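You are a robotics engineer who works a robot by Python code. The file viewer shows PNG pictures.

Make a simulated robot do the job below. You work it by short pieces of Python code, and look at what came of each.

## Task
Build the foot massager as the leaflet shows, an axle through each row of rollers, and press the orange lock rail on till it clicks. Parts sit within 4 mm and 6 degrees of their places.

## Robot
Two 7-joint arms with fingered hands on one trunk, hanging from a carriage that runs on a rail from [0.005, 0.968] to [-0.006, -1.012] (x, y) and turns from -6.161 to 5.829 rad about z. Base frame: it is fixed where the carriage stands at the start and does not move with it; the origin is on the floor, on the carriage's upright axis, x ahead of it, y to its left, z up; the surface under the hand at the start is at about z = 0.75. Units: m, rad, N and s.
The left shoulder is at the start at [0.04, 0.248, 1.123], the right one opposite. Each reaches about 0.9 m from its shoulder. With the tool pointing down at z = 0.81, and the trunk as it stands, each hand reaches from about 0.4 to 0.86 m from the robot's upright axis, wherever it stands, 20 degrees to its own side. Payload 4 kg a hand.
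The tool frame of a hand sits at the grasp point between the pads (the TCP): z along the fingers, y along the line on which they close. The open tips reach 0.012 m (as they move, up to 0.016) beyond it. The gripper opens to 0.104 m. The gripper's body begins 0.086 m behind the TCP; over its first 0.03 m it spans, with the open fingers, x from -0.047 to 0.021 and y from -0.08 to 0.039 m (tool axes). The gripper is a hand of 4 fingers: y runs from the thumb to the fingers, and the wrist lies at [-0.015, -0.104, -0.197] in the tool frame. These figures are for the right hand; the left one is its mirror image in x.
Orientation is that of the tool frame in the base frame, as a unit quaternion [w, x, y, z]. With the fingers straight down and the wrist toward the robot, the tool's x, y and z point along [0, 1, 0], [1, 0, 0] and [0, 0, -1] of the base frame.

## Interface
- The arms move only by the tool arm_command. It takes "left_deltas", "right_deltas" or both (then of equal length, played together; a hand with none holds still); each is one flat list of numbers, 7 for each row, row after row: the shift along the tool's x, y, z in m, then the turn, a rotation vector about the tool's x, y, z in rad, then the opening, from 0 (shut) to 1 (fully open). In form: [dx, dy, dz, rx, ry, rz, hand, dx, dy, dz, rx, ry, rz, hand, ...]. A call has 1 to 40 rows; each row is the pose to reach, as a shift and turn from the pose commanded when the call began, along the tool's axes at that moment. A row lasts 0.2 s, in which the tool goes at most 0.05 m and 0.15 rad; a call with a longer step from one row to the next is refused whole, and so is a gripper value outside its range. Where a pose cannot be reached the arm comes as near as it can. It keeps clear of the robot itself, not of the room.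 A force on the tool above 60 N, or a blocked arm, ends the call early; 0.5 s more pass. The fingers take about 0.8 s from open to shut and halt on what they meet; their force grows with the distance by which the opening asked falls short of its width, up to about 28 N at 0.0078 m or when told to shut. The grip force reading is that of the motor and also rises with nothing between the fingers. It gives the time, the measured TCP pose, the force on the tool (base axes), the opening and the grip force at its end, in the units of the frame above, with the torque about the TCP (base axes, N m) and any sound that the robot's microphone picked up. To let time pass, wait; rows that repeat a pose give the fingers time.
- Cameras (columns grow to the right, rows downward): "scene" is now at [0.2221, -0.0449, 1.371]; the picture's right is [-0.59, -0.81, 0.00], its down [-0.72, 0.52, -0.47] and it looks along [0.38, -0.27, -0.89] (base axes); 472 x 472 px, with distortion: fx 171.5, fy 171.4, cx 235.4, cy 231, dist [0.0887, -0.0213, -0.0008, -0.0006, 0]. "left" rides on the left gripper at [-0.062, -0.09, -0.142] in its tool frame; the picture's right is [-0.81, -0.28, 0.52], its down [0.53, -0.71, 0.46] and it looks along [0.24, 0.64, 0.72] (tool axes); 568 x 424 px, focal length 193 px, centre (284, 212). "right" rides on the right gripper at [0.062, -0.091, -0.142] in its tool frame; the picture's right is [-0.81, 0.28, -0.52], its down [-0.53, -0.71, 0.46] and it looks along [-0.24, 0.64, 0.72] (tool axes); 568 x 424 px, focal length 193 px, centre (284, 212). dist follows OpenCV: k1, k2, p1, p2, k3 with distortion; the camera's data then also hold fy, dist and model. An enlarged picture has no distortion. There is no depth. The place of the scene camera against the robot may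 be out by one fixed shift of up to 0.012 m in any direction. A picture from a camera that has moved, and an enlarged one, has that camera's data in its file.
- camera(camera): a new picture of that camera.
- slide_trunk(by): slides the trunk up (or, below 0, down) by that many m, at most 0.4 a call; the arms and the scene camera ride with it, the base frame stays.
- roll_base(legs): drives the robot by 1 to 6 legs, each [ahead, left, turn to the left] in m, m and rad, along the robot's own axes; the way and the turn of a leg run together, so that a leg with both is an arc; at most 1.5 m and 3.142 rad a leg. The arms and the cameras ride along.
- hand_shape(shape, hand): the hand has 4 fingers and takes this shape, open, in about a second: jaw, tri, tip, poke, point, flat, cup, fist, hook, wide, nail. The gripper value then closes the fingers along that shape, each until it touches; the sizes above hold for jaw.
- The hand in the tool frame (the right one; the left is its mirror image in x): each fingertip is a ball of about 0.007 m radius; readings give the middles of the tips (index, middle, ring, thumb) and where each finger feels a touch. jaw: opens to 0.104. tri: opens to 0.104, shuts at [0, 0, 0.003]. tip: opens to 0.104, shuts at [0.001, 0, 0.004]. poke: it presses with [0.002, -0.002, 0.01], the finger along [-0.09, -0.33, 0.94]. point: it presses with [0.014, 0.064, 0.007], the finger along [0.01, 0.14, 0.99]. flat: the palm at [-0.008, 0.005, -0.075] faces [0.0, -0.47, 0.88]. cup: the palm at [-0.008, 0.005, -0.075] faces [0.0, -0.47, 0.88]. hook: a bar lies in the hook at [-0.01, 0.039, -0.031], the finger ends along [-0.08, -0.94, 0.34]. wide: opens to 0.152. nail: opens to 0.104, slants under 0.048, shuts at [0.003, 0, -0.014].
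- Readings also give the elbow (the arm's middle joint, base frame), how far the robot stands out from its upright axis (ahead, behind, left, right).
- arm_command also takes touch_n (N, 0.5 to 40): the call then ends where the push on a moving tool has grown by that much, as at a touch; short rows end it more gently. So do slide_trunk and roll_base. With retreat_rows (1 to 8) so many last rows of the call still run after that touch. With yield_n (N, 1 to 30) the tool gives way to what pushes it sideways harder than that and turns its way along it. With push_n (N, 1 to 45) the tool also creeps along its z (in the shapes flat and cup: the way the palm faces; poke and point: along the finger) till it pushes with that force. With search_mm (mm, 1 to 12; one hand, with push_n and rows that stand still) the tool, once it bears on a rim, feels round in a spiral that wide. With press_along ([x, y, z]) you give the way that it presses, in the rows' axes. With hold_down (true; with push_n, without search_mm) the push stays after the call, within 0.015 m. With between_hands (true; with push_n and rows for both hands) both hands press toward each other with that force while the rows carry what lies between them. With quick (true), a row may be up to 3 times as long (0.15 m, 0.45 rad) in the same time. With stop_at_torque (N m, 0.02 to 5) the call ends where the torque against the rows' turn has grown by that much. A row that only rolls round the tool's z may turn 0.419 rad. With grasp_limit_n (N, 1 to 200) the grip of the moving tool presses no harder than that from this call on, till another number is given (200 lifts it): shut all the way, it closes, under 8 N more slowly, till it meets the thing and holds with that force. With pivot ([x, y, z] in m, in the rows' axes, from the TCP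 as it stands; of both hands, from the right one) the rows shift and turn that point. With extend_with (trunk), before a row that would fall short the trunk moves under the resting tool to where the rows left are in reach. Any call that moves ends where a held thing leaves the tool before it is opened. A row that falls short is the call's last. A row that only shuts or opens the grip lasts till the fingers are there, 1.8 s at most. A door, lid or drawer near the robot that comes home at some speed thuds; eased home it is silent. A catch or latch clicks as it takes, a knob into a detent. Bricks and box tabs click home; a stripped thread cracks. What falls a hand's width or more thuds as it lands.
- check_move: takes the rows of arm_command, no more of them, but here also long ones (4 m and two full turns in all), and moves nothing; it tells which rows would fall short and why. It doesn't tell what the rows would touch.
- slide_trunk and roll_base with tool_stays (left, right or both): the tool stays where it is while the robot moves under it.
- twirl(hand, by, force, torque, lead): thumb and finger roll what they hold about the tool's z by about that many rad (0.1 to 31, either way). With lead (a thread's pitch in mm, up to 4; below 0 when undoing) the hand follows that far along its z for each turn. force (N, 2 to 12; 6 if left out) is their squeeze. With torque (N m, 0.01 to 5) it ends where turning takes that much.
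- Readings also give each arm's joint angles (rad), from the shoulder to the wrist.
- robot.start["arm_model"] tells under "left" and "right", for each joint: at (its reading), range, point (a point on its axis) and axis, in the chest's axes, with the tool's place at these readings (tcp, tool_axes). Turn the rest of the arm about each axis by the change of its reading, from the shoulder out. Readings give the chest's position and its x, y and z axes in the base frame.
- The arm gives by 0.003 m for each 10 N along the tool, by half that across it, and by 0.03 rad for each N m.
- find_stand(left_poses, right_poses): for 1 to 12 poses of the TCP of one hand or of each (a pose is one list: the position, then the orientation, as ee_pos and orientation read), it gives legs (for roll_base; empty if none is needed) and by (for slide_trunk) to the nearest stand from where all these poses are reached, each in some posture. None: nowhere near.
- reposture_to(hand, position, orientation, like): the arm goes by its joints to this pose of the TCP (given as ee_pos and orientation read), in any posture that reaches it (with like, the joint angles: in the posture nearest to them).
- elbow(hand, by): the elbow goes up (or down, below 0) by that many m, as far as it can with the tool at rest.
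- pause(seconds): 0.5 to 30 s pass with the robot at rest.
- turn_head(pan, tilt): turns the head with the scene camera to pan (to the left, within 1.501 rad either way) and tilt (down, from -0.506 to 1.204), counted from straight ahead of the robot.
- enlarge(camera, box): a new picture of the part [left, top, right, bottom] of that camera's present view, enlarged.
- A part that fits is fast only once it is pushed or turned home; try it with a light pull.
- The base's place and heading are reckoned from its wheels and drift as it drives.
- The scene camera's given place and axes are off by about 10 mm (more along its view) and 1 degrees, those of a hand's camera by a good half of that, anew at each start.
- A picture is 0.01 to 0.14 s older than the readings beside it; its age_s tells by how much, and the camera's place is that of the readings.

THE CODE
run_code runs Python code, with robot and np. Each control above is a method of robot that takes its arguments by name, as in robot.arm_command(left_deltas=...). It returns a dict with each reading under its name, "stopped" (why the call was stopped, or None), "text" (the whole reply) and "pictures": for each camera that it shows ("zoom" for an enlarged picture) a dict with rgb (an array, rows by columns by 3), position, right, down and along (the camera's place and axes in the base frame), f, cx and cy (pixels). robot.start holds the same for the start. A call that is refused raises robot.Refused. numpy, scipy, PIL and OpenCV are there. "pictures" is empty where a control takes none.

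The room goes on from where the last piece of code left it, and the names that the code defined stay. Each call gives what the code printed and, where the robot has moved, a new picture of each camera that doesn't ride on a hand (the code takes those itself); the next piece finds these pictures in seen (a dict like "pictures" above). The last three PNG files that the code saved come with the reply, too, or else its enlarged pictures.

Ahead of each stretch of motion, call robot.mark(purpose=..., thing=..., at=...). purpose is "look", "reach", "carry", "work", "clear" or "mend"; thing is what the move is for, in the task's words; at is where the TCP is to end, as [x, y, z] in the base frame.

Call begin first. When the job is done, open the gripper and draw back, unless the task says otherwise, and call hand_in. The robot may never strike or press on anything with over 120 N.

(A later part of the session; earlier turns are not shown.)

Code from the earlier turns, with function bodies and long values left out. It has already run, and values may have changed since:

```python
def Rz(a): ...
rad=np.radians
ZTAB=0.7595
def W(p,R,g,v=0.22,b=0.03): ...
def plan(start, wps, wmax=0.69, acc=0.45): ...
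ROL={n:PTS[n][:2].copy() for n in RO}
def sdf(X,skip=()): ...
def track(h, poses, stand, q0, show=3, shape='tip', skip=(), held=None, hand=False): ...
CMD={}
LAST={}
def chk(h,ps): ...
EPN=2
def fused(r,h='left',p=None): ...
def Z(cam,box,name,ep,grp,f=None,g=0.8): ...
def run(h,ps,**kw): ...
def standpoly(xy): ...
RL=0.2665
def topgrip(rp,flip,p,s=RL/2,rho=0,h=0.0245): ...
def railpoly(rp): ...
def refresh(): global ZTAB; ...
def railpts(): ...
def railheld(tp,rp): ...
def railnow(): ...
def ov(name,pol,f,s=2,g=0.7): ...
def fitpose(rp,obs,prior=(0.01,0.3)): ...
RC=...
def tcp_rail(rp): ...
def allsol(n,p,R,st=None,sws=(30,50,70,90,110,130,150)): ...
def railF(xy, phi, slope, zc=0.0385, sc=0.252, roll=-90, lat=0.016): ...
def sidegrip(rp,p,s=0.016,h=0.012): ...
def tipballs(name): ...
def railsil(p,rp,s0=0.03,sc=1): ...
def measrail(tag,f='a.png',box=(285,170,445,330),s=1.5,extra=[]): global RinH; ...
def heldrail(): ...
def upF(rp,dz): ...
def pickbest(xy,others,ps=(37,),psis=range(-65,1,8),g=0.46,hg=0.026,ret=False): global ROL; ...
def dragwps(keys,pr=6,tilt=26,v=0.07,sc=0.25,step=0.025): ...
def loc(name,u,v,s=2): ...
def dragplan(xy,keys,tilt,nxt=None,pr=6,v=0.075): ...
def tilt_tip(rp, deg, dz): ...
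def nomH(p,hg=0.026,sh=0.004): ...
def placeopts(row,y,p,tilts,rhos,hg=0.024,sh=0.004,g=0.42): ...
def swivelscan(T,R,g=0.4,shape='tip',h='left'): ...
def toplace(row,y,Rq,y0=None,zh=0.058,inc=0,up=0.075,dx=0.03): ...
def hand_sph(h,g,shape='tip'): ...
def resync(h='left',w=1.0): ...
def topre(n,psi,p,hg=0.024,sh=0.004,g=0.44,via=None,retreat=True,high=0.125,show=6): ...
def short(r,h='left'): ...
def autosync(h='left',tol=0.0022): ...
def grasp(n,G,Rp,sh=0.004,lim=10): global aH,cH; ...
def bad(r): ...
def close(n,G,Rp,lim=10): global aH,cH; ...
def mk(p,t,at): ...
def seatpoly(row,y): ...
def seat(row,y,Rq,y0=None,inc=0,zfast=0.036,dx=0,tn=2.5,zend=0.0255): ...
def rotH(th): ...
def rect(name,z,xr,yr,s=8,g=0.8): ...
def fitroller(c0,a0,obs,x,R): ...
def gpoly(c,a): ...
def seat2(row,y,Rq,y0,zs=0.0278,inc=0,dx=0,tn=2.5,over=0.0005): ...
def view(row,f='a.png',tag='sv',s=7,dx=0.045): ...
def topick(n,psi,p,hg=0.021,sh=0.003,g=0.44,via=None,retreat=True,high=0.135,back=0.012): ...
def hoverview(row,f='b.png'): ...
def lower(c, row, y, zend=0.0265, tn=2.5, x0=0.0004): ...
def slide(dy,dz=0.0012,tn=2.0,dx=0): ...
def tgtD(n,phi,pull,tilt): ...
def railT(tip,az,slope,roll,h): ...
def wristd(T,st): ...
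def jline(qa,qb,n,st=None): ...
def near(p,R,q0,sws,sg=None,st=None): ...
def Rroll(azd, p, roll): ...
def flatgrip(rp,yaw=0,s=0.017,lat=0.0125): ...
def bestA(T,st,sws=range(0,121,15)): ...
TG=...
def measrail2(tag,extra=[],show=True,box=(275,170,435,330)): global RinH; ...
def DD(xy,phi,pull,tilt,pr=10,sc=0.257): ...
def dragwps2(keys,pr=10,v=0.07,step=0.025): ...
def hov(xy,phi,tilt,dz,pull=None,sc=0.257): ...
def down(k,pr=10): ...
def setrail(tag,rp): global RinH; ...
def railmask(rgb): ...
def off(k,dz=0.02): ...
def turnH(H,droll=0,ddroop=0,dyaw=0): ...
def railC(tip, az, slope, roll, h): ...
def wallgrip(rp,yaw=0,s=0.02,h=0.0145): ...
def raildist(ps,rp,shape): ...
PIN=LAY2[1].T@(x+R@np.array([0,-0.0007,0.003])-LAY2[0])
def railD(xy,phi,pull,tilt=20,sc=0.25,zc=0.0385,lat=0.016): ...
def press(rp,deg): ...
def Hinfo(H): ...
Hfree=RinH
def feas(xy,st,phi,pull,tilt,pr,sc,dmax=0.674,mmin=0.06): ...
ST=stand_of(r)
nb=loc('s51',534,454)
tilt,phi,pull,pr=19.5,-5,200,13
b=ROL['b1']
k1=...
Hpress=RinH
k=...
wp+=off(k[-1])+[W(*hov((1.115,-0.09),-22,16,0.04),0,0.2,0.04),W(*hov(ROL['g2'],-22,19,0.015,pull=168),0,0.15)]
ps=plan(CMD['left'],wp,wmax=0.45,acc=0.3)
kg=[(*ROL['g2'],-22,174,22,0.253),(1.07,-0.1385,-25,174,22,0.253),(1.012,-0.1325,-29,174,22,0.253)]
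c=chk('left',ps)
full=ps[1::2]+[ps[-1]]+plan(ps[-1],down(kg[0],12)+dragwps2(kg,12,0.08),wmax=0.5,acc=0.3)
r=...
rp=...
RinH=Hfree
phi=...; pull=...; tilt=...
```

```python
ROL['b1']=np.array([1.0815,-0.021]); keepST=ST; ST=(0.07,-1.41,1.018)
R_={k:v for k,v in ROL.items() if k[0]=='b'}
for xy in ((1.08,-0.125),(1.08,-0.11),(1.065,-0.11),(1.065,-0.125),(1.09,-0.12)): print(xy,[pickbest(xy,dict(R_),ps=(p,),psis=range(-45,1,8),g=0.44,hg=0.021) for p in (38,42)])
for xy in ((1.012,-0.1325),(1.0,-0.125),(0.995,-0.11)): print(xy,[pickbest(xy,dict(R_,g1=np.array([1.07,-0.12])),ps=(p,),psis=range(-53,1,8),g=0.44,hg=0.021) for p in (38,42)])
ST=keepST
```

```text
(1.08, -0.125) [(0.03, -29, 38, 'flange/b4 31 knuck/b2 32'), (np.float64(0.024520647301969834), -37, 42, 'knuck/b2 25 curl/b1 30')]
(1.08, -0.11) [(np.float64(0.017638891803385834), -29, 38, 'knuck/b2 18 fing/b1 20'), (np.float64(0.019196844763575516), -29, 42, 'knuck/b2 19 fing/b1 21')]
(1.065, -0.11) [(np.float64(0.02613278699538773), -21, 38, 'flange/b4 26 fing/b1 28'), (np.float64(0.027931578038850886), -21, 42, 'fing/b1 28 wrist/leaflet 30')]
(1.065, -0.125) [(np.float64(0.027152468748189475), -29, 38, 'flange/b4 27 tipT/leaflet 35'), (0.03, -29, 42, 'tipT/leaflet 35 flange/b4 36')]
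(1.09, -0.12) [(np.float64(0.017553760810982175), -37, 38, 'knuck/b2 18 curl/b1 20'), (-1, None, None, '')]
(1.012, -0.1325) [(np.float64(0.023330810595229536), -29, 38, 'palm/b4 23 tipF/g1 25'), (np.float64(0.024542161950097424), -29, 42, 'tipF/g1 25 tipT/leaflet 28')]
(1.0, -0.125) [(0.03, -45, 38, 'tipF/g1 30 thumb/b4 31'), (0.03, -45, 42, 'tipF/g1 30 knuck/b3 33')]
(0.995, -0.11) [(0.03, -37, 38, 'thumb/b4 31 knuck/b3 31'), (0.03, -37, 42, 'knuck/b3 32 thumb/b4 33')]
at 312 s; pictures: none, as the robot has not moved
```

```python
TG.update(g2=np.array([1.005,-0.127]),g1=np.array([1.068,-0.12]))
kg=[(*ROL['g2'],-22,170,22,0.253),(1.07,-0.136,-25,169,22,0.253),(*TG['g2'],-29,169,22,0.253)]
wp=[W(*DD(kg[0][:2],*kg[0][2:5],1,0.253),0,0.07,0.003),W(*DD(kg[0][:2],*kg[0][2:5],12,0.253),0,0.05,0.003)]+dragwps2(kg,12,0.08); wp[-1]['b']=0.002
wp+=off(kg[-1])+[W(*hov((1.16,-0.125),-20,14,0.04),0,0.2,0.04),W(*hov(ROL['g1'],-12,14,0.016,pull=135,sc=0.256),0,0.15)]
ps=plan(CMD['left'],wp,wmax=0.5,acc=0.3); c=chk('left',ps); print(len(ps),c.split('\n')[0]); print(track('left',ps,ST,LAST['r']['left_joint angles'],hand=True,show=4,shape='tri'))
def g1plan(start,tilt=22,phi=-12,pull=114,pr=13):
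    b=ROL['g1']; sc=0.2555
    k=[(*b,phi,pull,tilt,sc),(b[0]-0.011,b[1]+0.025,phi,pull+4,tilt+1,sc),(b[0]-0.024,b[1]+0.044,phi,132,22,sc)]
    return k,plan(start,[W(*DD(k[0][:2],*k[0][2:5],2,sc),0,0.07,0.003),W(*DD(k[0][:2],*k[0][2:5],pr,sc),0,0.05,0.002)]+dragwps2(k,pr,0.045,0.013),wmax=0.5,acc=0.3)
k,pg=g1plan(ps[-1]); full=ps[1::2]+[ps[-1]]+pg; print(len(full),chk('left',full).split('\n')[0])
if c.startswith('every'):
    mk('work','far green roller, drawn nearer with the rail',DD(TG['g2'],-29,169,22)[0]); r=run('left',ps); short(r); print(bad(r))
    x,R,_=fused(r); rp=(x+R@RinH[0],R@RinH[1])
    Z('left',(275,170,435,330),'l54',EPN,'l54'); ov('l54',railpoly(rp)+standpoly(ROL['g1']),'a.png',1.5)
    Z('scene',[130,135,200,205],'s54',EPN,'s54'); ov('s54',railpoly(rp)+standpoly(ROL['g1'])+standpoly(TG['g2']),'b.png')
```

```text
29 left hand would fall short: row 20 (row 20: joint 2, 7 at its end (1 is at the shoulder); short by 0.006 m and 0.07 rad; another posture of the arm reaches the last pose; with extend_with the robot looks for a place from which the rows are in reach)
(array([ 0.376 ,  1.8377, -1.1407,  0.8189,  2.4066, -0.4484,  2.9454]), 'n=29 bad [18, 19] marg [1.5 0.  1.  0.7 0.3 1.1 0. ] sw 45..53 | knuck/b2 46@28 fing/b2 50@28 knuck/b3 50@26 fing/b1 54@28')
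31 left hand would fall short: row 10 (row 10: joint 2, 7 at its end (1 is at the shoulder); short by 0.004 m and 0.052 rad; another posture of the arm reaches the last pose; with extend_with the robot looks for a place from which the rows are in reach)
at 312 s; pictures: scene
```

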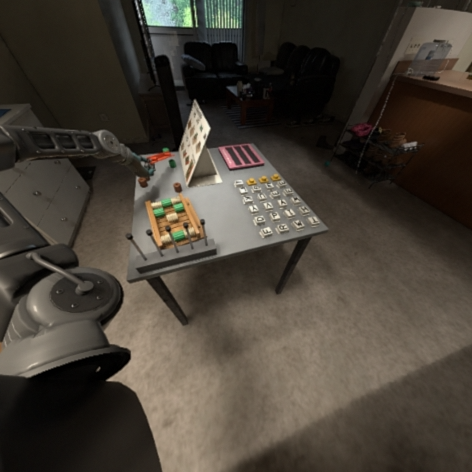

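```python
for ph in (-33,-37):
    kg=[(*ROL['g2'],-23,170,22,0.253),(1.07,-0.136,(ph-23)/2,169,22,0.253),(*TG['g2'],ph,169,22,0.253)]
    wp=[W(*DD(kg[0][:2],*kg[0][2:5],1,0.253),0,0.07,0.003),W(*DD(kg[0][:2],*kg[0][2:5],12,0.253),0,0.05,0.003)]+dragwps2(kg,12,0.08); wp[-1]['b']=0.002
    wp+=[W(*DD(kg[-1][:2],*kg[-1][2:5],0,0.253),0,0.09,0.008),W(*hov(TG['g2']+[0.01,0],ph,21,0.022,pull=162,sc=0.253),0,0.12,0.02),W(*hov((1.16,-0.125),-24,15,0.04),0,0.2,0.04),W(*hov(ROL['g1'],-13,14,0.016,pull=135,sc=0.256),0,0.15)]
    ps=plan(CMD['left'],wp,wmax=0.5,acc=0.3); c=chk('left',ps); print(len(ps),c.split('\n')[0][:150])
    k,pg=g1plan(ps[-1]); full=ps[1::2]+[ps[-1]]+pg; print(len(full),chk('left',full).split('\n')[0][:150])
    if c.startswith('every'): break
if c.startswith('every'):
    mk('work','far green roller, drawn nearer with the rail',DD(TG['g2'],ph,169,22)[0]); r=run('left',ps); short(r); print(bad(r))
    x,R,_=fused(r); rp=(x+R@RinH[0],R@RinH[1])
    Z('left',(275,170,435,330),'l54',EPN,'l54'); ov('l54',railpoly(rp)+standpoly(ROL['g1']),'a.png',1.5)
    Z('scene',[130,135,200,205],'s54',EPN,'s54'); ov('s54',railpoly(rp)+standpoly(ROL['g1'])+standpoly(TG['g2']),'b.png')
```

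```text
28 every row is in reach
31 every row is in reach
  off: pos [ 0.3  2.6 -0.3] rot [0.07 0.32 0.32]
  t 318.4 stop None F [0.3, 0.2, -0.7] w 0.0 gf 27.5 q [0.689, 1.81, -1.279, 0.799, 2.206, -0.515, 2.976] elb [0.5673, 0.0747, 1.0585] ['left_touch: [[-0.008, -0.0007, 0.0044], [0.011, 0.0003, 0.0027], -, [0.0003, -0.0051, 0.0022]]']
False
at 318 s; pictures: scene, a.png, b.png
```

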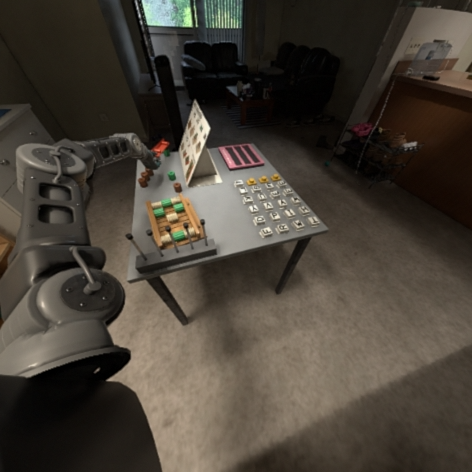

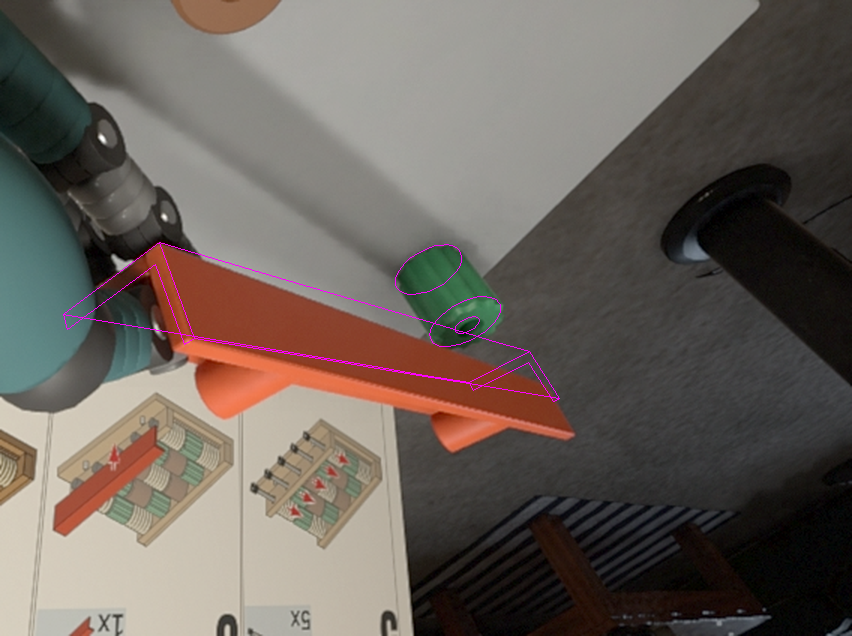

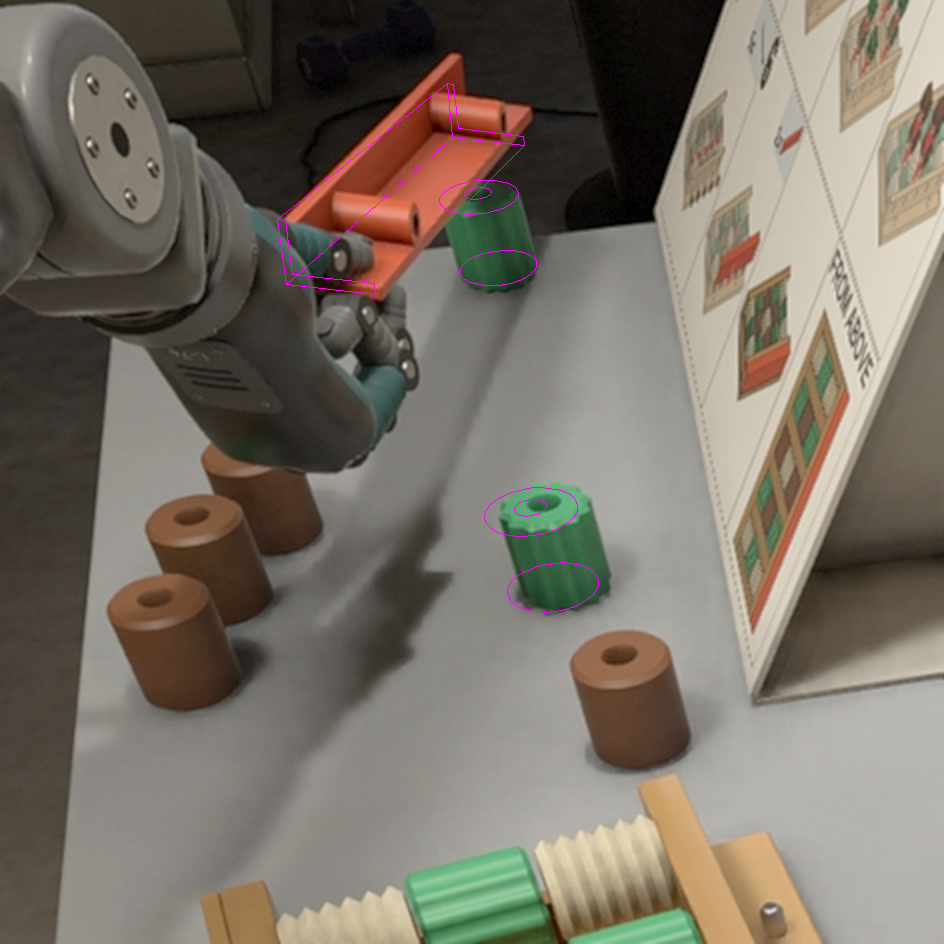

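```python
ROL['g2']=loc('s54',543,504); print(ROL['g2'],loc('s54',191,516),loc('s54',156,598))
rp=fitpose(rp,[('l54',(0,0,0.0325),160,244,1.5),('l54',(RL,0,0.0325),546,384,1.5),('l54',(RL,-0.023,0.0325),576,436,1.5),('l54',(0,-0.023,0.0325),188,343,1.5),('s54',(RL,0,0),533,117,2),('s54',(RL,-0.023,0.0325),451,54,2),('s54',(0,0,0),384,298,2),('s54',RC['H1'],416,221,2),('s54',RC['H2'],503,117,2)],(0.004,0.3)); setrail('54',rp); Hn=RinH; print(Hinfo(Hn))
piv=Hn[0]+Hn[1]@PIN; Rn=Hn[1]@Rz(rad(5.5-Hinfo(Hn)[1])); RinH=(piv-Rn@PIN,Rn); Hfree=RinH; print(Hinfo(RinH)); resync(w=0.7)
for tilt,phi,pull in ((23,-12,114),(22,-12,114),(22,-11,116),(22,-13,112),(24,-13,110),(21,-12,116)):
    k,pg=g1plan(CMD['left'],tilt,phi,pull); T=DD(k[0][:2],*k[0][2:5],13,0.2555); print((tilt,phi,pull),'d %.3f'%wristd(T,ST)[0],bestA(T,ST)[0],len(pg),chk('left',pg).split('\n')[0][:150])
```

```text
[ 1.0069 -0.1318] [ 1.0349 -0.0018] [0.9795 0.0095]
fit [ 2.2  1.4 -2.1] [ 1.4  0.2 -3.2] res [ 0.2  0.5 -1.  -0.2 -1.6 -1.6  0.4 -0.4 -1.5 -1.2  0.5 -2.2  0.1 -0.1
  0.3  0.2 -0.4  0.7]
in hand: yaw 11.9 droop 2.3 roll 84.3 world [-13.3   9.1 -81.3] tip [ 1.3185 -0.1257  0.0769] pinch [15.7 -1.6 15.4]
[11.9  2.3 -5.2]
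[12.2  5.5 -5.2]
(23, -12, 114) d 0.674 0.14022876180503996 16 every row is in reach
(22, -12, 114) d 0.672 0.1255157106355469 16 every row is in reach
(22, -11, 116) d 0.673 0.09934604176078121 15 every row is in reach
(22, -13, 112) d 0.670 0.15405814763520986 16 every row is in reach
(24, -13, 110) d 0.672 0.15260586905811113 18 every row is in reach
(21, -12, 116) d 0.672 0.1345257432521123 15 every row is in reach
at 318 s; pictures: scene
```

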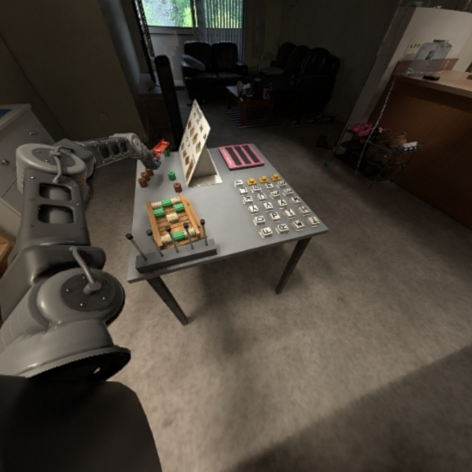

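```python
k,pg=g1plan(CMD['left'],24,-12,112); c=chk('left',pg); print(c.split('\n')[0]); assert c.startswith('every')
mk('work','far green roller, drawn nearer with the rail',DD(TG['g1'],-25,185,22)[0]); r=run('left',pg); short(r); print(bad(r),r['left_torque'])
x,R,_=fused(r); rp=press((x+R@RinH[0],R@RinH[1]),-13)
Z('left',(275,170,435,330),'l55',EPN,'l55'); ov('l55',railpoly(rp)+standpoly(k[-1][:2]),'a.png',1.5)
Z('scene',[135,135,185,185],'s55',EPN,'s55'); ov('s55',railpoly(rp)+standpoly(k[-1][:2]),'b.png')
```

```text
every row is in reach
  off: pos [-1.2 -0.9 -0.7] rot [0.04 0.44 0.28]
  t 322.3 stop None F [-0.2, 0.2, -0.4] w 0.0 gf 28.1 q [0.131, 1.749, -0.684, 0.466, 2.21, -1.042, 2.904] elb [0.5737, 0.0335, 1.057] ['left_touch: [[-0.0075, 0.0, 0.0024], [0.0091, 0.0031, 0.0027], -, [0.0016, -0.0039, 0.0027]]']
False [-0.04, 0.02, -0.02]
at 322 s; pictures: scene, a.png, b.png
```

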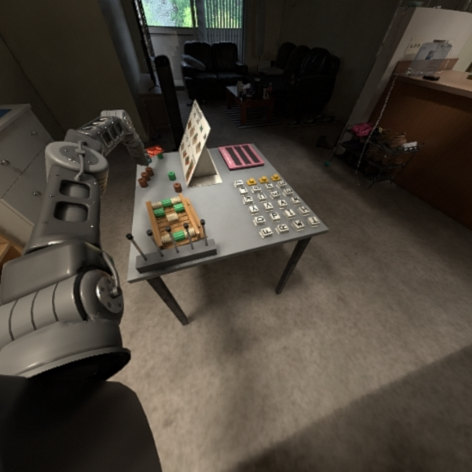

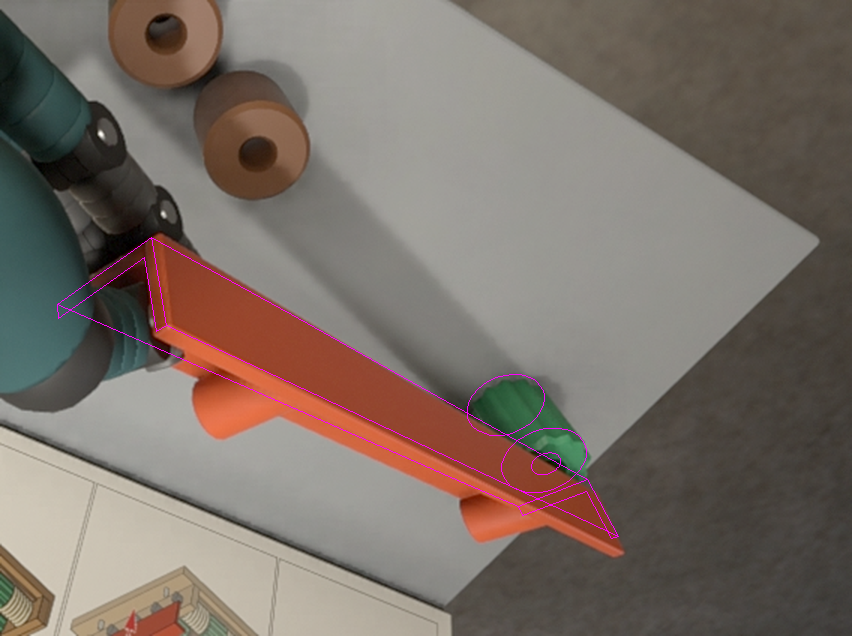

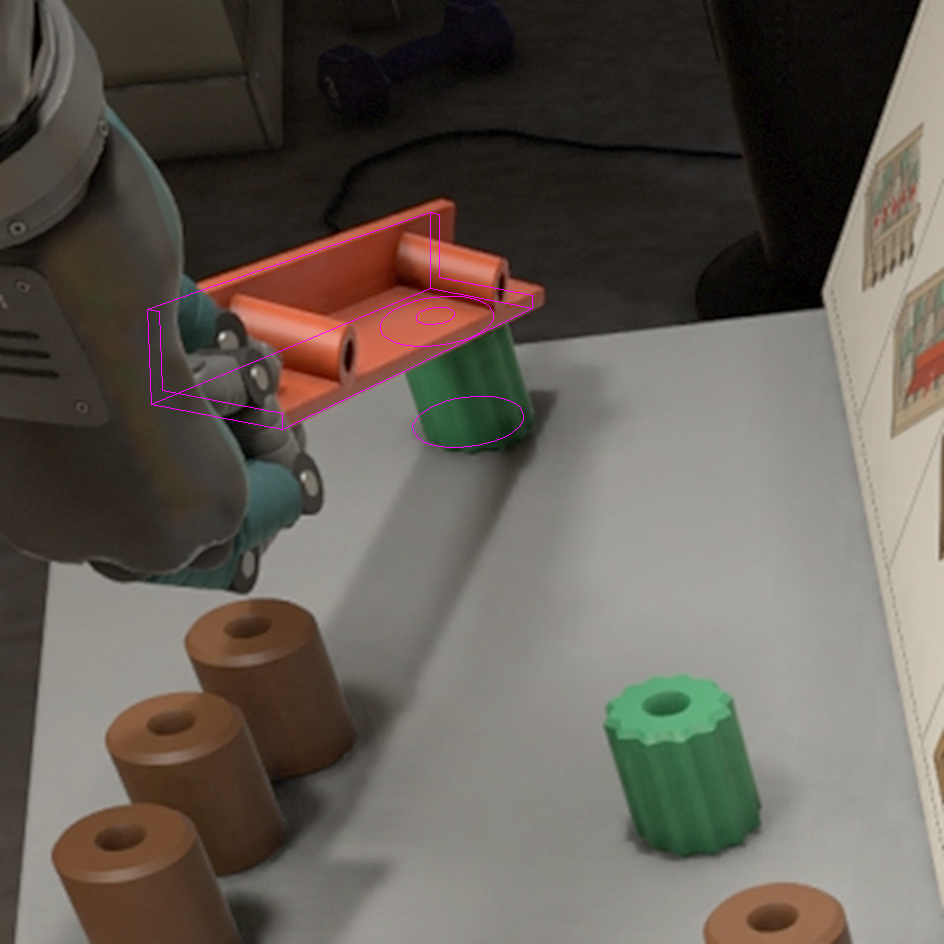

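```python
ROL['b1']=loc('s55',248,626); print(ROL['b1'],loc('s55',666,703))
sc=0.2545
for e,pl,ph in (((1.075,-0.113),200,(-13,-15,-19,-24,-34)),((1.075,-0.113),200,(-13,-17,-22,-28,-40)),((1.08,-0.105),196,(-13,-17,-22,-28,-40))):
    kk=[k[-1],(1.248,-0.066,ph[0],148,21,sc),(1.228,-0.0595,ph[1],170,21,sc),(1.205,-0.061,ph[2],190,21,sc),(1.18,-0.069,ph[3],pl,22,sc),(*e,ph[4],pl,22,sc)]
    wp=dragwps2(kk,12.5,0.06,0.02); wp[-1]['b']=0.002
    wp+=[W(*DD(kk[-1][:2],*kk[-1][2:5],0,sc),0,0.09,0.008),W(*hov(np.array(e)+[0.005,0],ph[4],18,0.03,pull=170,sc=sc),0,0.12,0.02)]
    ps=plan(CMD['left'],wp,wmax=0.5,acc=0.3); c=chk('left',ps); print(e,ph,len(ps),c.split('\n')[0][:150]); print(track('left',ps,ST,LAST['r']['left_joint angles'],hand=True,show=4,shape='tri'))
    print([int(1000*min(v.min() for n,v in sdf(railD(q[:2],*q[2:])[0]+railpts()@railD(q[:2],*q[2:])[1].T).items() if n in('b1','b2','b3','g2'))) for q in kk])
    if c.startswith('every'): break
```

```text
[ 1.0811 -0.0222] [ 1.0071 -0.1324]
(1.075, -0.113) (-13, -15, -19, -24, -34) 26 every row is in reach
(array([ 1.356 ,  2.4211, -1.5876,  1.4194,  2.341 , -0.8199,  2.6209]), 'n=26 bad [] marg [1.4 0.1 0.8 0.4 0.3 0.9 0.1] sw 53..81 | tipF/b3 51@13 fing/b3 51@12')
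[63, 60, 55, 42, 30, 32]
at 322 s; pictures: scene
```

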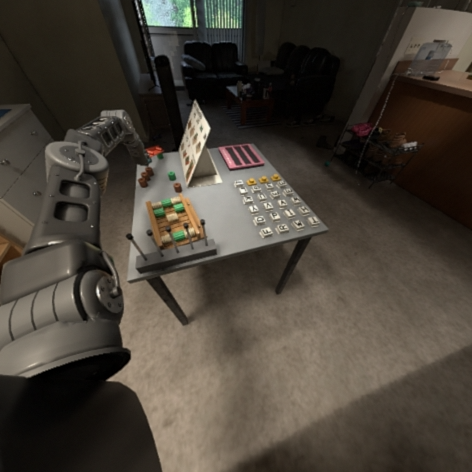

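```python
ROL['g2']=np.array([1.007,-0.1321])
r=run('left',ps); short(r); print(bad(r),r['left_fingertips'])
x,R,_=fused(r); rp=(x+R@RinH[0],R@RinH[1])
Z('left',(275,170,435,330),'l56',EPN,'l56'); ov('l56',railpoly(rp)+standpoly(e),'a.png',1.5)
Z('scene',[125,145,195,215],'s56',EPN,'s56'); ov('s56',railpoly(rp)+standpoly(e),'b.png')
```

```text
off: pos [-0.8 -2.2  1. ] rot [0.01 0.35 0.29]
  t 327.9 stop None F [-0.4, -0.4, -0.2] w 0.0 gf 28.3 q [1.248, 2.417, -1.6, 1.426, 2.477, -0.766, 2.564] elb [0.4509, 0.2498, 1.086] ['left_touch: [[-0.008, 0.0003, 0.0035], [0.0068, -0.0012, 0.0029], -, [-0.0009, -0.0052, 0.0022]]']
False [[-0.0081, 0.004, 0.0041], [0.0072, 0.005, 0.002], [0.0263, -0.0045, -0.0652], [-0.0009, -0.009, 0.002]]
at 328 s; pictures: scene, a.png, b.png
```

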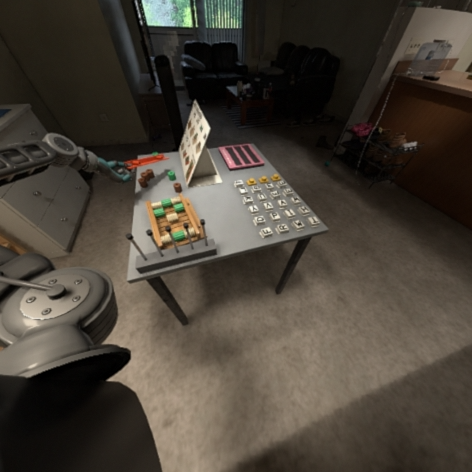

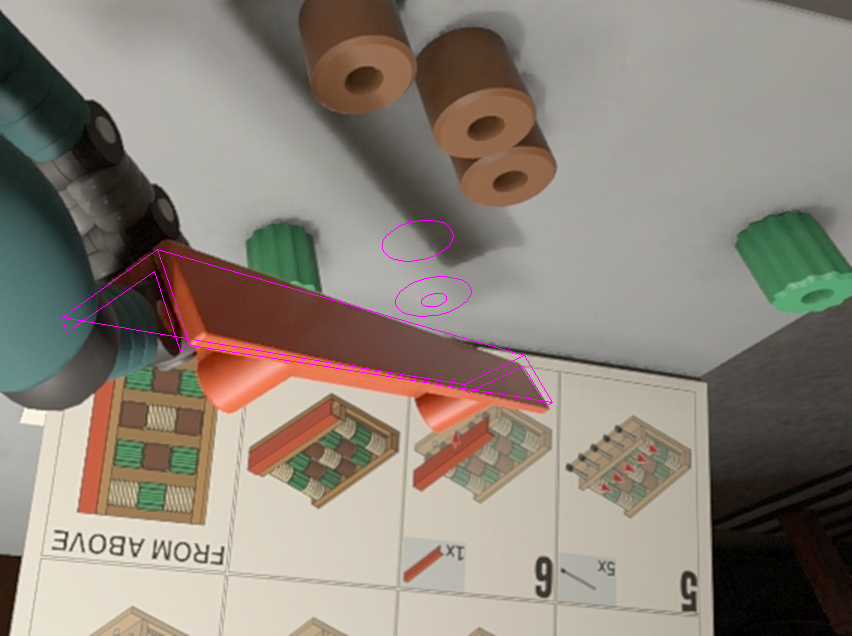

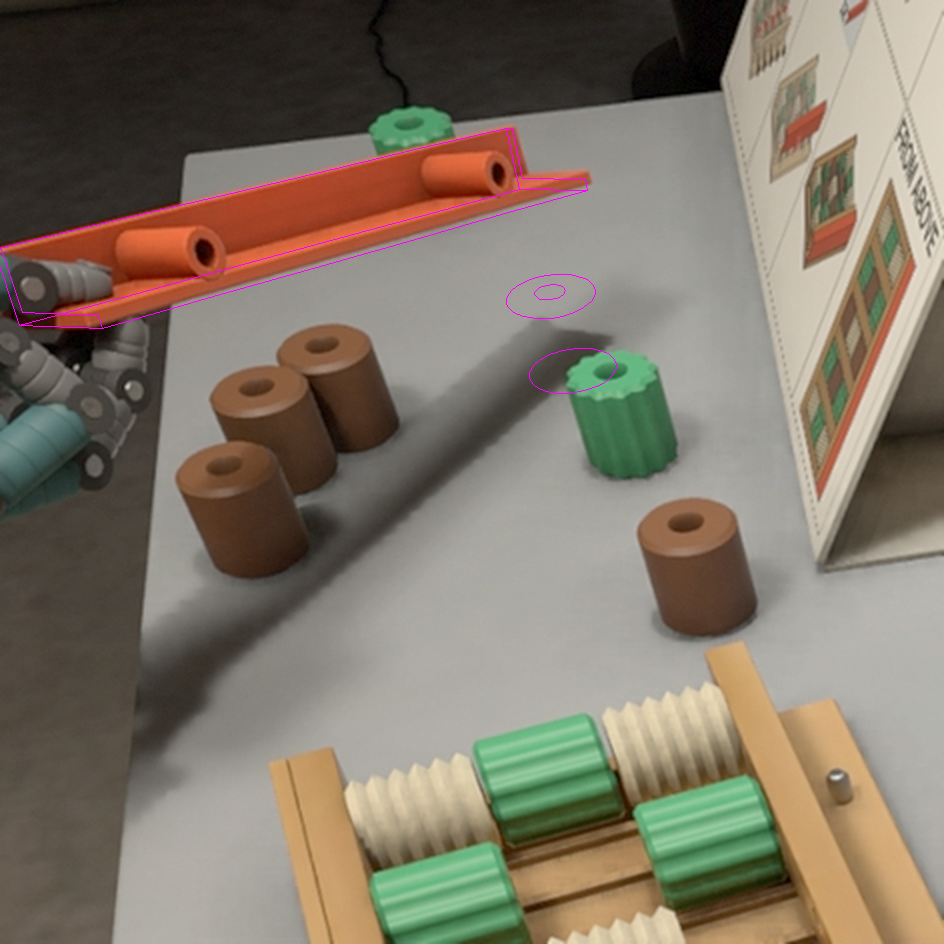

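```python
g=loc('s56',408,123); g_=loc('l56',817,297,1.5); print(g,g_); ROL['g1']=0.7*g+0.3*g_
rp=fitpose(rp,[('l56',(0,0,0.0325),163,240,1.5),('l56',(RL,0,0.0325),523,360,1.5),('l56',(RL,-0.023,0.0325),553,409,1.5),('l56',(0,-0.023,0.0325),202,333,1.5),('s56',(RL,0,0),592,183,2),('s56',(RL,-0.023,0.0325),513,127,2),('s56',(0,0,0),101,328,2),('s56',RC['H1'],204,252,2),('s56',RC['H2'],499,173,2)],(0.004,0.3)); setrail('56',rp); Hn=RinH; print(Hinfo(Hn))
piv=Hn[0]+Hn[1]@PIN; Rn=Hn[1]@Rz(rad(5.5-Hinfo(Hn)[1])); RinH=(piv-Rn@PIN,Rn); Hfree=RinH; print(Hinfo(RinH))
for pull in (130,140,150,165,180,195):
    res=[]
    for tilt in range(30,15,-1):
        for phi in range(-20,1,2):
            f=feas(ROL['g1'],ST,phi,pull,tilt,14,0.253,dmax=0.677,mmin=0.08)
            if f: res.append((tilt,phi,round(f[0],3),round(f[1][0],2),f[1][1]))
        if res: break
    print(pull,res)
```

```text
[ 1.2434 -0.0612] [ 1.2474 -0.0649]
fit [-0.3 -0.6  1.7] [-3.3  1.1 -0.5] res [ 0.5 -0.  -0.7  0.6 -0.4 -0.9  0.2 -0.2  0.4 -0.2 -2.  -0.7 -1.5 -0.3
  2.4  0.2  0.4  0.4]
in hand: yaw 11.1 droop 5.0 roll 84.6 world [ -34.8   16.1 -101. ] tip [ 1.1157 -0.1131  0.0754] pinch [16.1 -1.9 13.5]
[11.1  5.  -1.8]
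[11.1  5.5 -1.8]
130 [(30, -8, np.float64(0.676), np.float64(0.1), 45)]
140 [(25, -10, np.float64(0.675), np.float64(0.12), 45)]
150 [(23, -10, np.float64(0.677), np.float64(0.13), 45)]
165 [(21, -10, np.float64(0.676), np.float64(0.12), 45)]
180 [(21, -10, np.float64(0.677), np.float64(0.12), 45)]
195 [(22, -10, np.float64(0.675), np.float64(0.11), 45)]
at 328 s; pictures: none, as the robot has not moved
```

```python
resync(w=0.7); b=ROL['g1']; e=np.array([1.075,-0.114]); u=(e-b)/np.linalg.norm(e-b); pl=np.degrees(np.arctan2(u[1],u[0]))%360; sc=0.2525; print(pl)
kk=[(*b,-10,pl,22,sc),(*(b+0.025*u),-13,pl,23.5,sc),(*(b+0.06*u),-18,pl,24,sc)]
wp=[W(*hov((1.19,-0.075),-20,16,0.035,pull=172),0,0.2,0.04),W(*hov(b,-10,20,0.012,pull=pl,sc=sc),0,0.15,0.006),W(*DD(b,*kk[0][2:5],1,sc),0,0.06,0.003),W(*DD(b,*kk[0][2:5],14,sc),0,0.05,0.002)]+dragwps2(kk,14,0.055,0.02)
ps=plan(CMD['left'],wp,wmax=0.5,acc=0.3); c=chk('left',ps); print(len(ps),c.split('\n')[0][:150]); assert c.startswith('every')
mk('mend','far green roller, drawn nearer with the rail',DD(e,-30,pl,24)[0]); r=run('left',ps); short(r); print(bad(r),r['left_torque'])
x,R,_=fused(r); rp=press((x+R@RinH[0],R@RinH[1]),-14)
Z('left',(275,170,435,330),'l57',EPN,'l57'); ov('l57',railpoly(rp)+standpoly(kk[-1][:2]),'a.png',1.5)
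Z('scene',[135,135,185,185],'s57',EPN,'s57'); ov('s57',railpoly(rp)+standpoly(kk[-1][:2]),'b.png')
```

```text
196.96301381153265
19 every row is in reach
  off: pos [ 0.1  0.3 -1.8] rot [0.04 0.41 0.38]
  t 332.3 stop None F [0.1, 0.6, -1.2] w 0.0 gf 28.0 q [0.843, 2.021, -1.428, 0.845, 2.602, -1.021, 2.878] elb [0.5412, 0.1301, 1.094] ['left_touch: [[-0.0083, -0.0005, 0.0033], [0.0058, 0.0019, 0.0032], -, [0.0003, -0.004, 0.0019]]']
False [0.0, 0.06, 0.0]
at 332 s; pictures: scene, a.png, b.png
```

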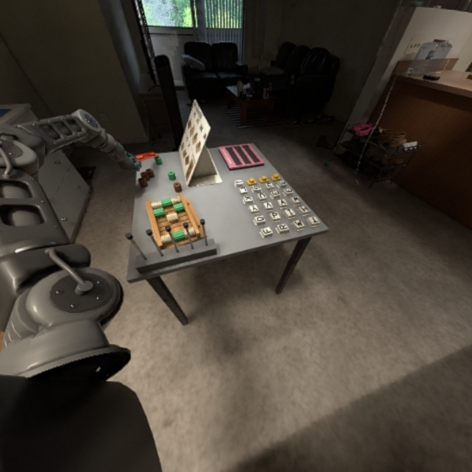

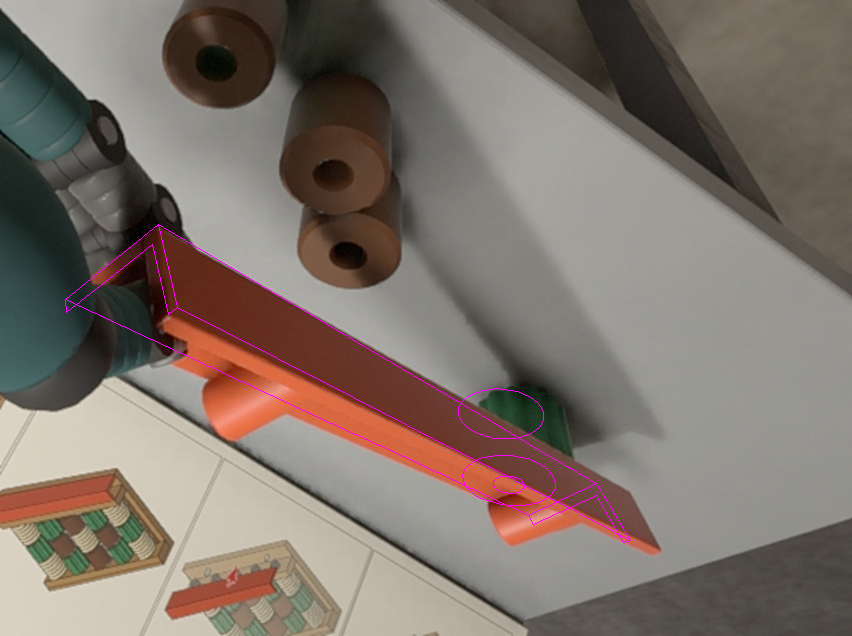

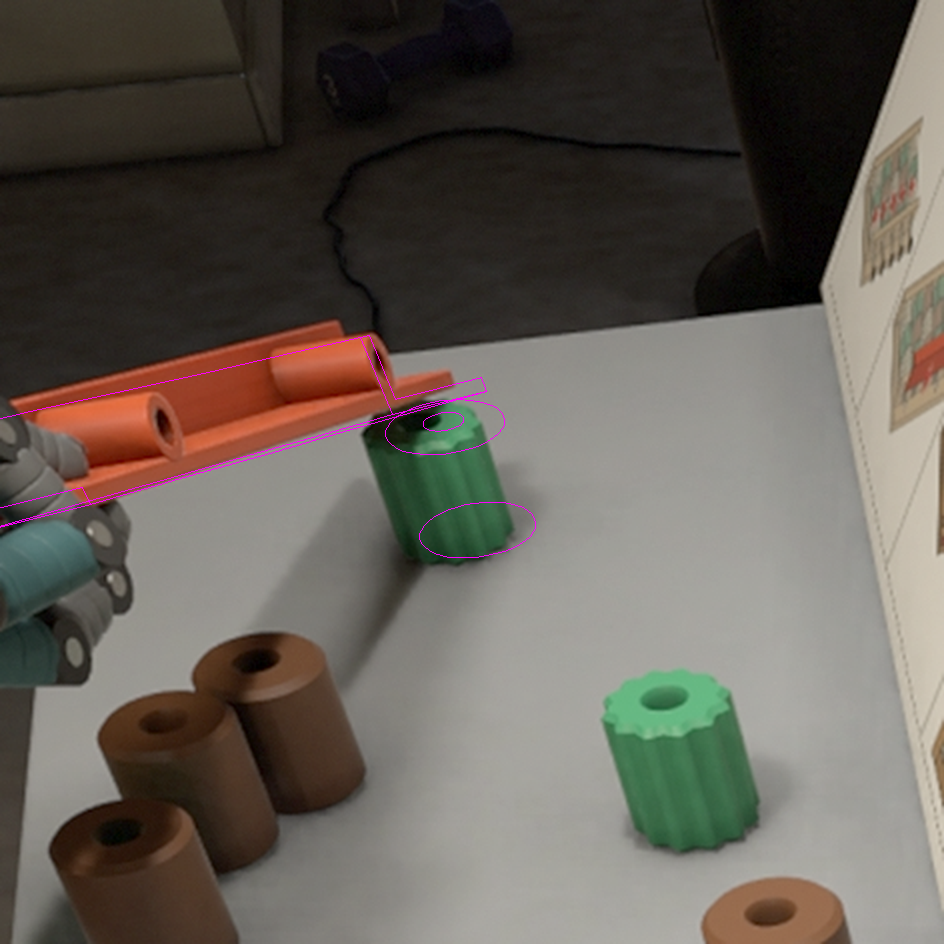

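```python
import linecache
ks=sorted([k for k in linecache.cache if k.startswith('code')],key=lambda s:int(s[4:]))
r=LAST['r']
x,R,_=fused(r); rp=press((x+R@RinH[0],R@RinH[1]),-14)
g=loc('s57',420,421); print(g)
Z('left',(275,170,435,330),'l58',EPN,'l58'); ov('l58',railpoly(rp)+standpoly(g),'a.png',1.5)
Z('scene',[135,135,185,185],'s58',EPN,'s58'); ov('s58',railpoly(rp)+standpoly(g),'b.png')
p=robot.camera(camera='scene')['pictures']['scene']
from PIL import Image
Image.fromarray(p['rgb']).resize((944,944)).save('c.png')
```

```text
[ 1.1899 -0.0728]
at 332 s; pictures: a.png, b.png, c.png
```

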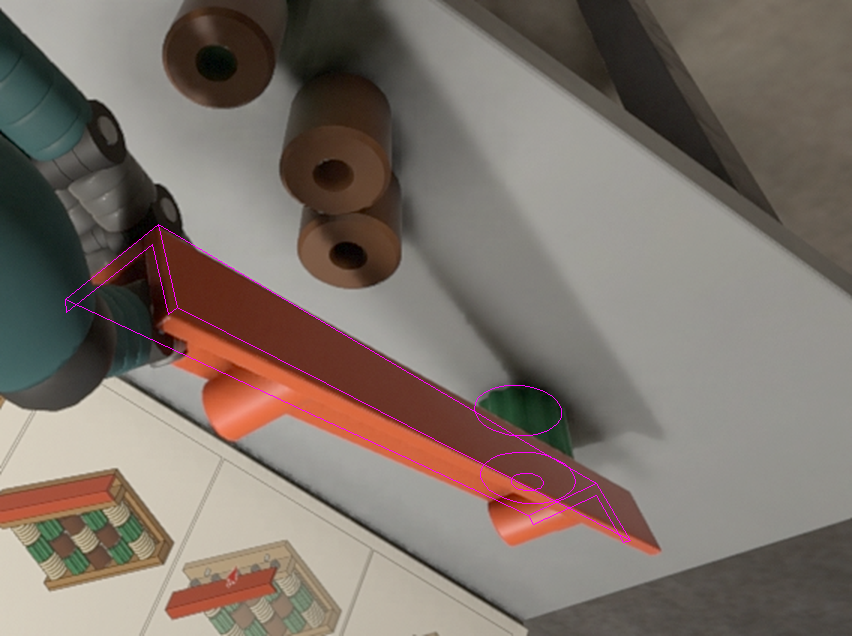

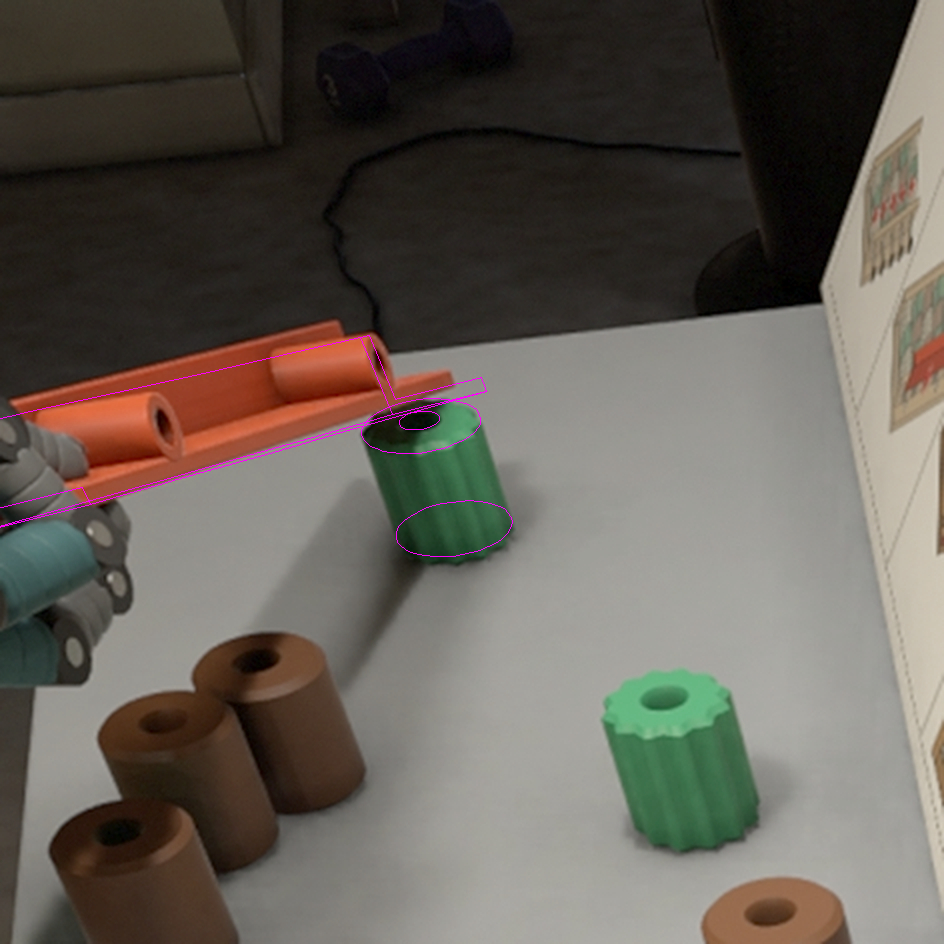

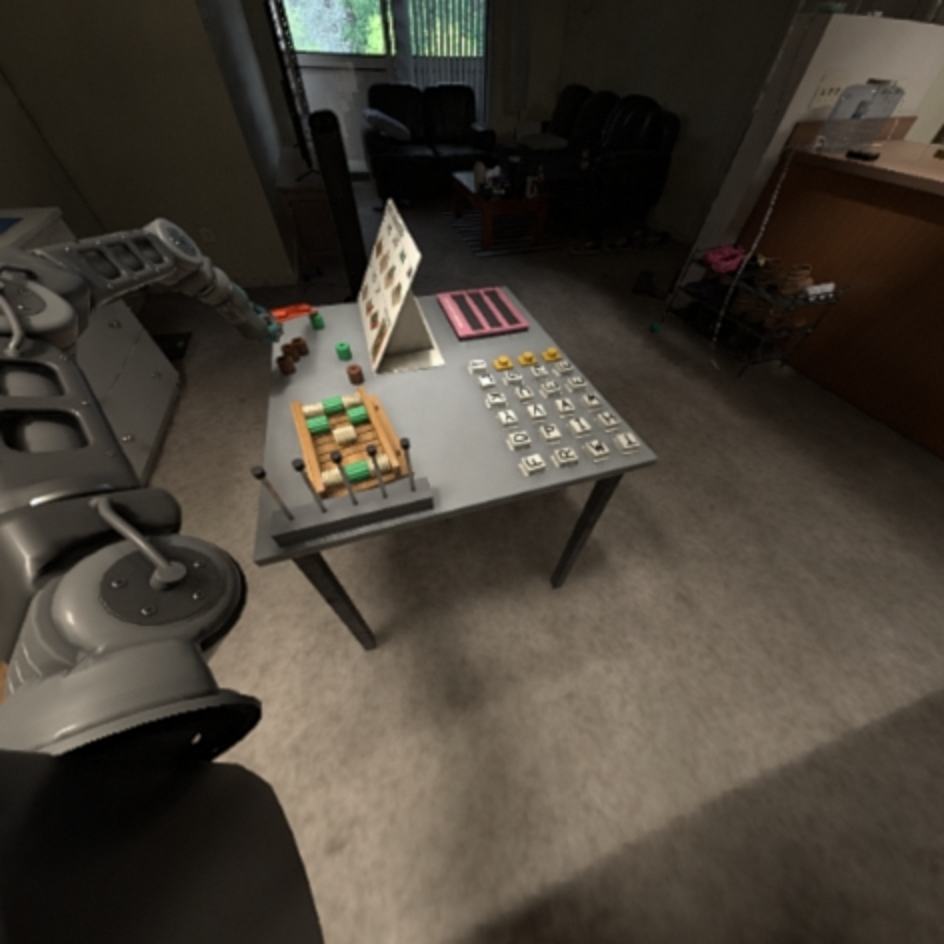

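```python
print(RC, PIN)
rp2=fitpose(rp,[('l58',(0,0,0.0325),150,236,1.5),('l58',(RL,0,0.0325),630,492,1.5),('l58',(RL,-0.023,0.0325),660,551,1.5),('l58',(0,-0.023,0.0325),168,320,1.5),('s58',(RL,0,0),452,382,2),('s58',(RL,-0.023,0.0325),337,323,2),('s58',RC['H1'],164,425,2),('s58',RC['H2'],378,362,2)],(0.004,0.3))
H0=RinH; setrail('58',rp2); Hn=RinH; RinH=H0; print(Hinfo(Hn),Hinfo(H0))
n=rp2[1][:,1]; print('normal',n,'tilt',np.degrees(np.arccos(-n[2])),'pull',np.degrees(np.arctan2(n[1],n[0]))%360)
c=np.r_[g-0.0165*n[:2]/np.linalg.norm(n[:2]),ZTAB+0.039]; print('contact in rail',rp2[1].T@(c-rp2[0]))
ov('l58',railpoly(rp2)+standpoly(g),'a.png',1.5); ov('s58',railpoly(rp2)+standpoly(g),'b.png')
```

```text
{'NL': (0, 0, 0.0318), 'NR': (0, -0.023, 0.0318), 'FL': (0.2665, 0, 0.0318), 'FR': (0.2665, -0.023, 0.0318), 'Nb': (0, -0.004, 0), 'Fb': (0.2665, -0.004, 0), 'NLb': (0, 0, 0), 'FLb': (0.2665, 0, 0), 'B1': (0.0555, -0.02, 0), 'B2': (0.211, -0.02, 0), 'PN': (0, -0.023, 0.0318), 'PF': (0.2665, -0.023, 0.0318), 'PFi': (0.2665, -0.023, 0.029), 'CF': (0.2665, -0.004, 0.029), 'H1': (0.0555, -0.012, 0), 'H2': (0.211, -0.012, 0)} [ 0.0178 -0.0031  0.0131]
fit [-0.  -0.1 -0.6] [ 5.2 -2.1 -0.8] res [ 1.7 -0.6 -1.2 -0.6 -0.6  0.1  0.1  0.5  1.1  0.7 -3.5 -1.2  1.  -0.3
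  0.6 -0.3]
in hand: yaw 12.7 droop -9.4 roll 78.5 world [-15.3  20.  -97.6] tip [ 1.2259 -0.0524  0.0426] pinch [16.6 -1.3 13.7]
[12.7 -9.4 -6.6] [11.1  5.5 -1.8]
normal [-0.3624 -0.0378 -0.9312] tilt 21.371065907502494 pull 185.95731826292928
contact in rail [ 0.2546 -0.0003  0.0099]
at 332 s; pictures: a.png, b.png
```

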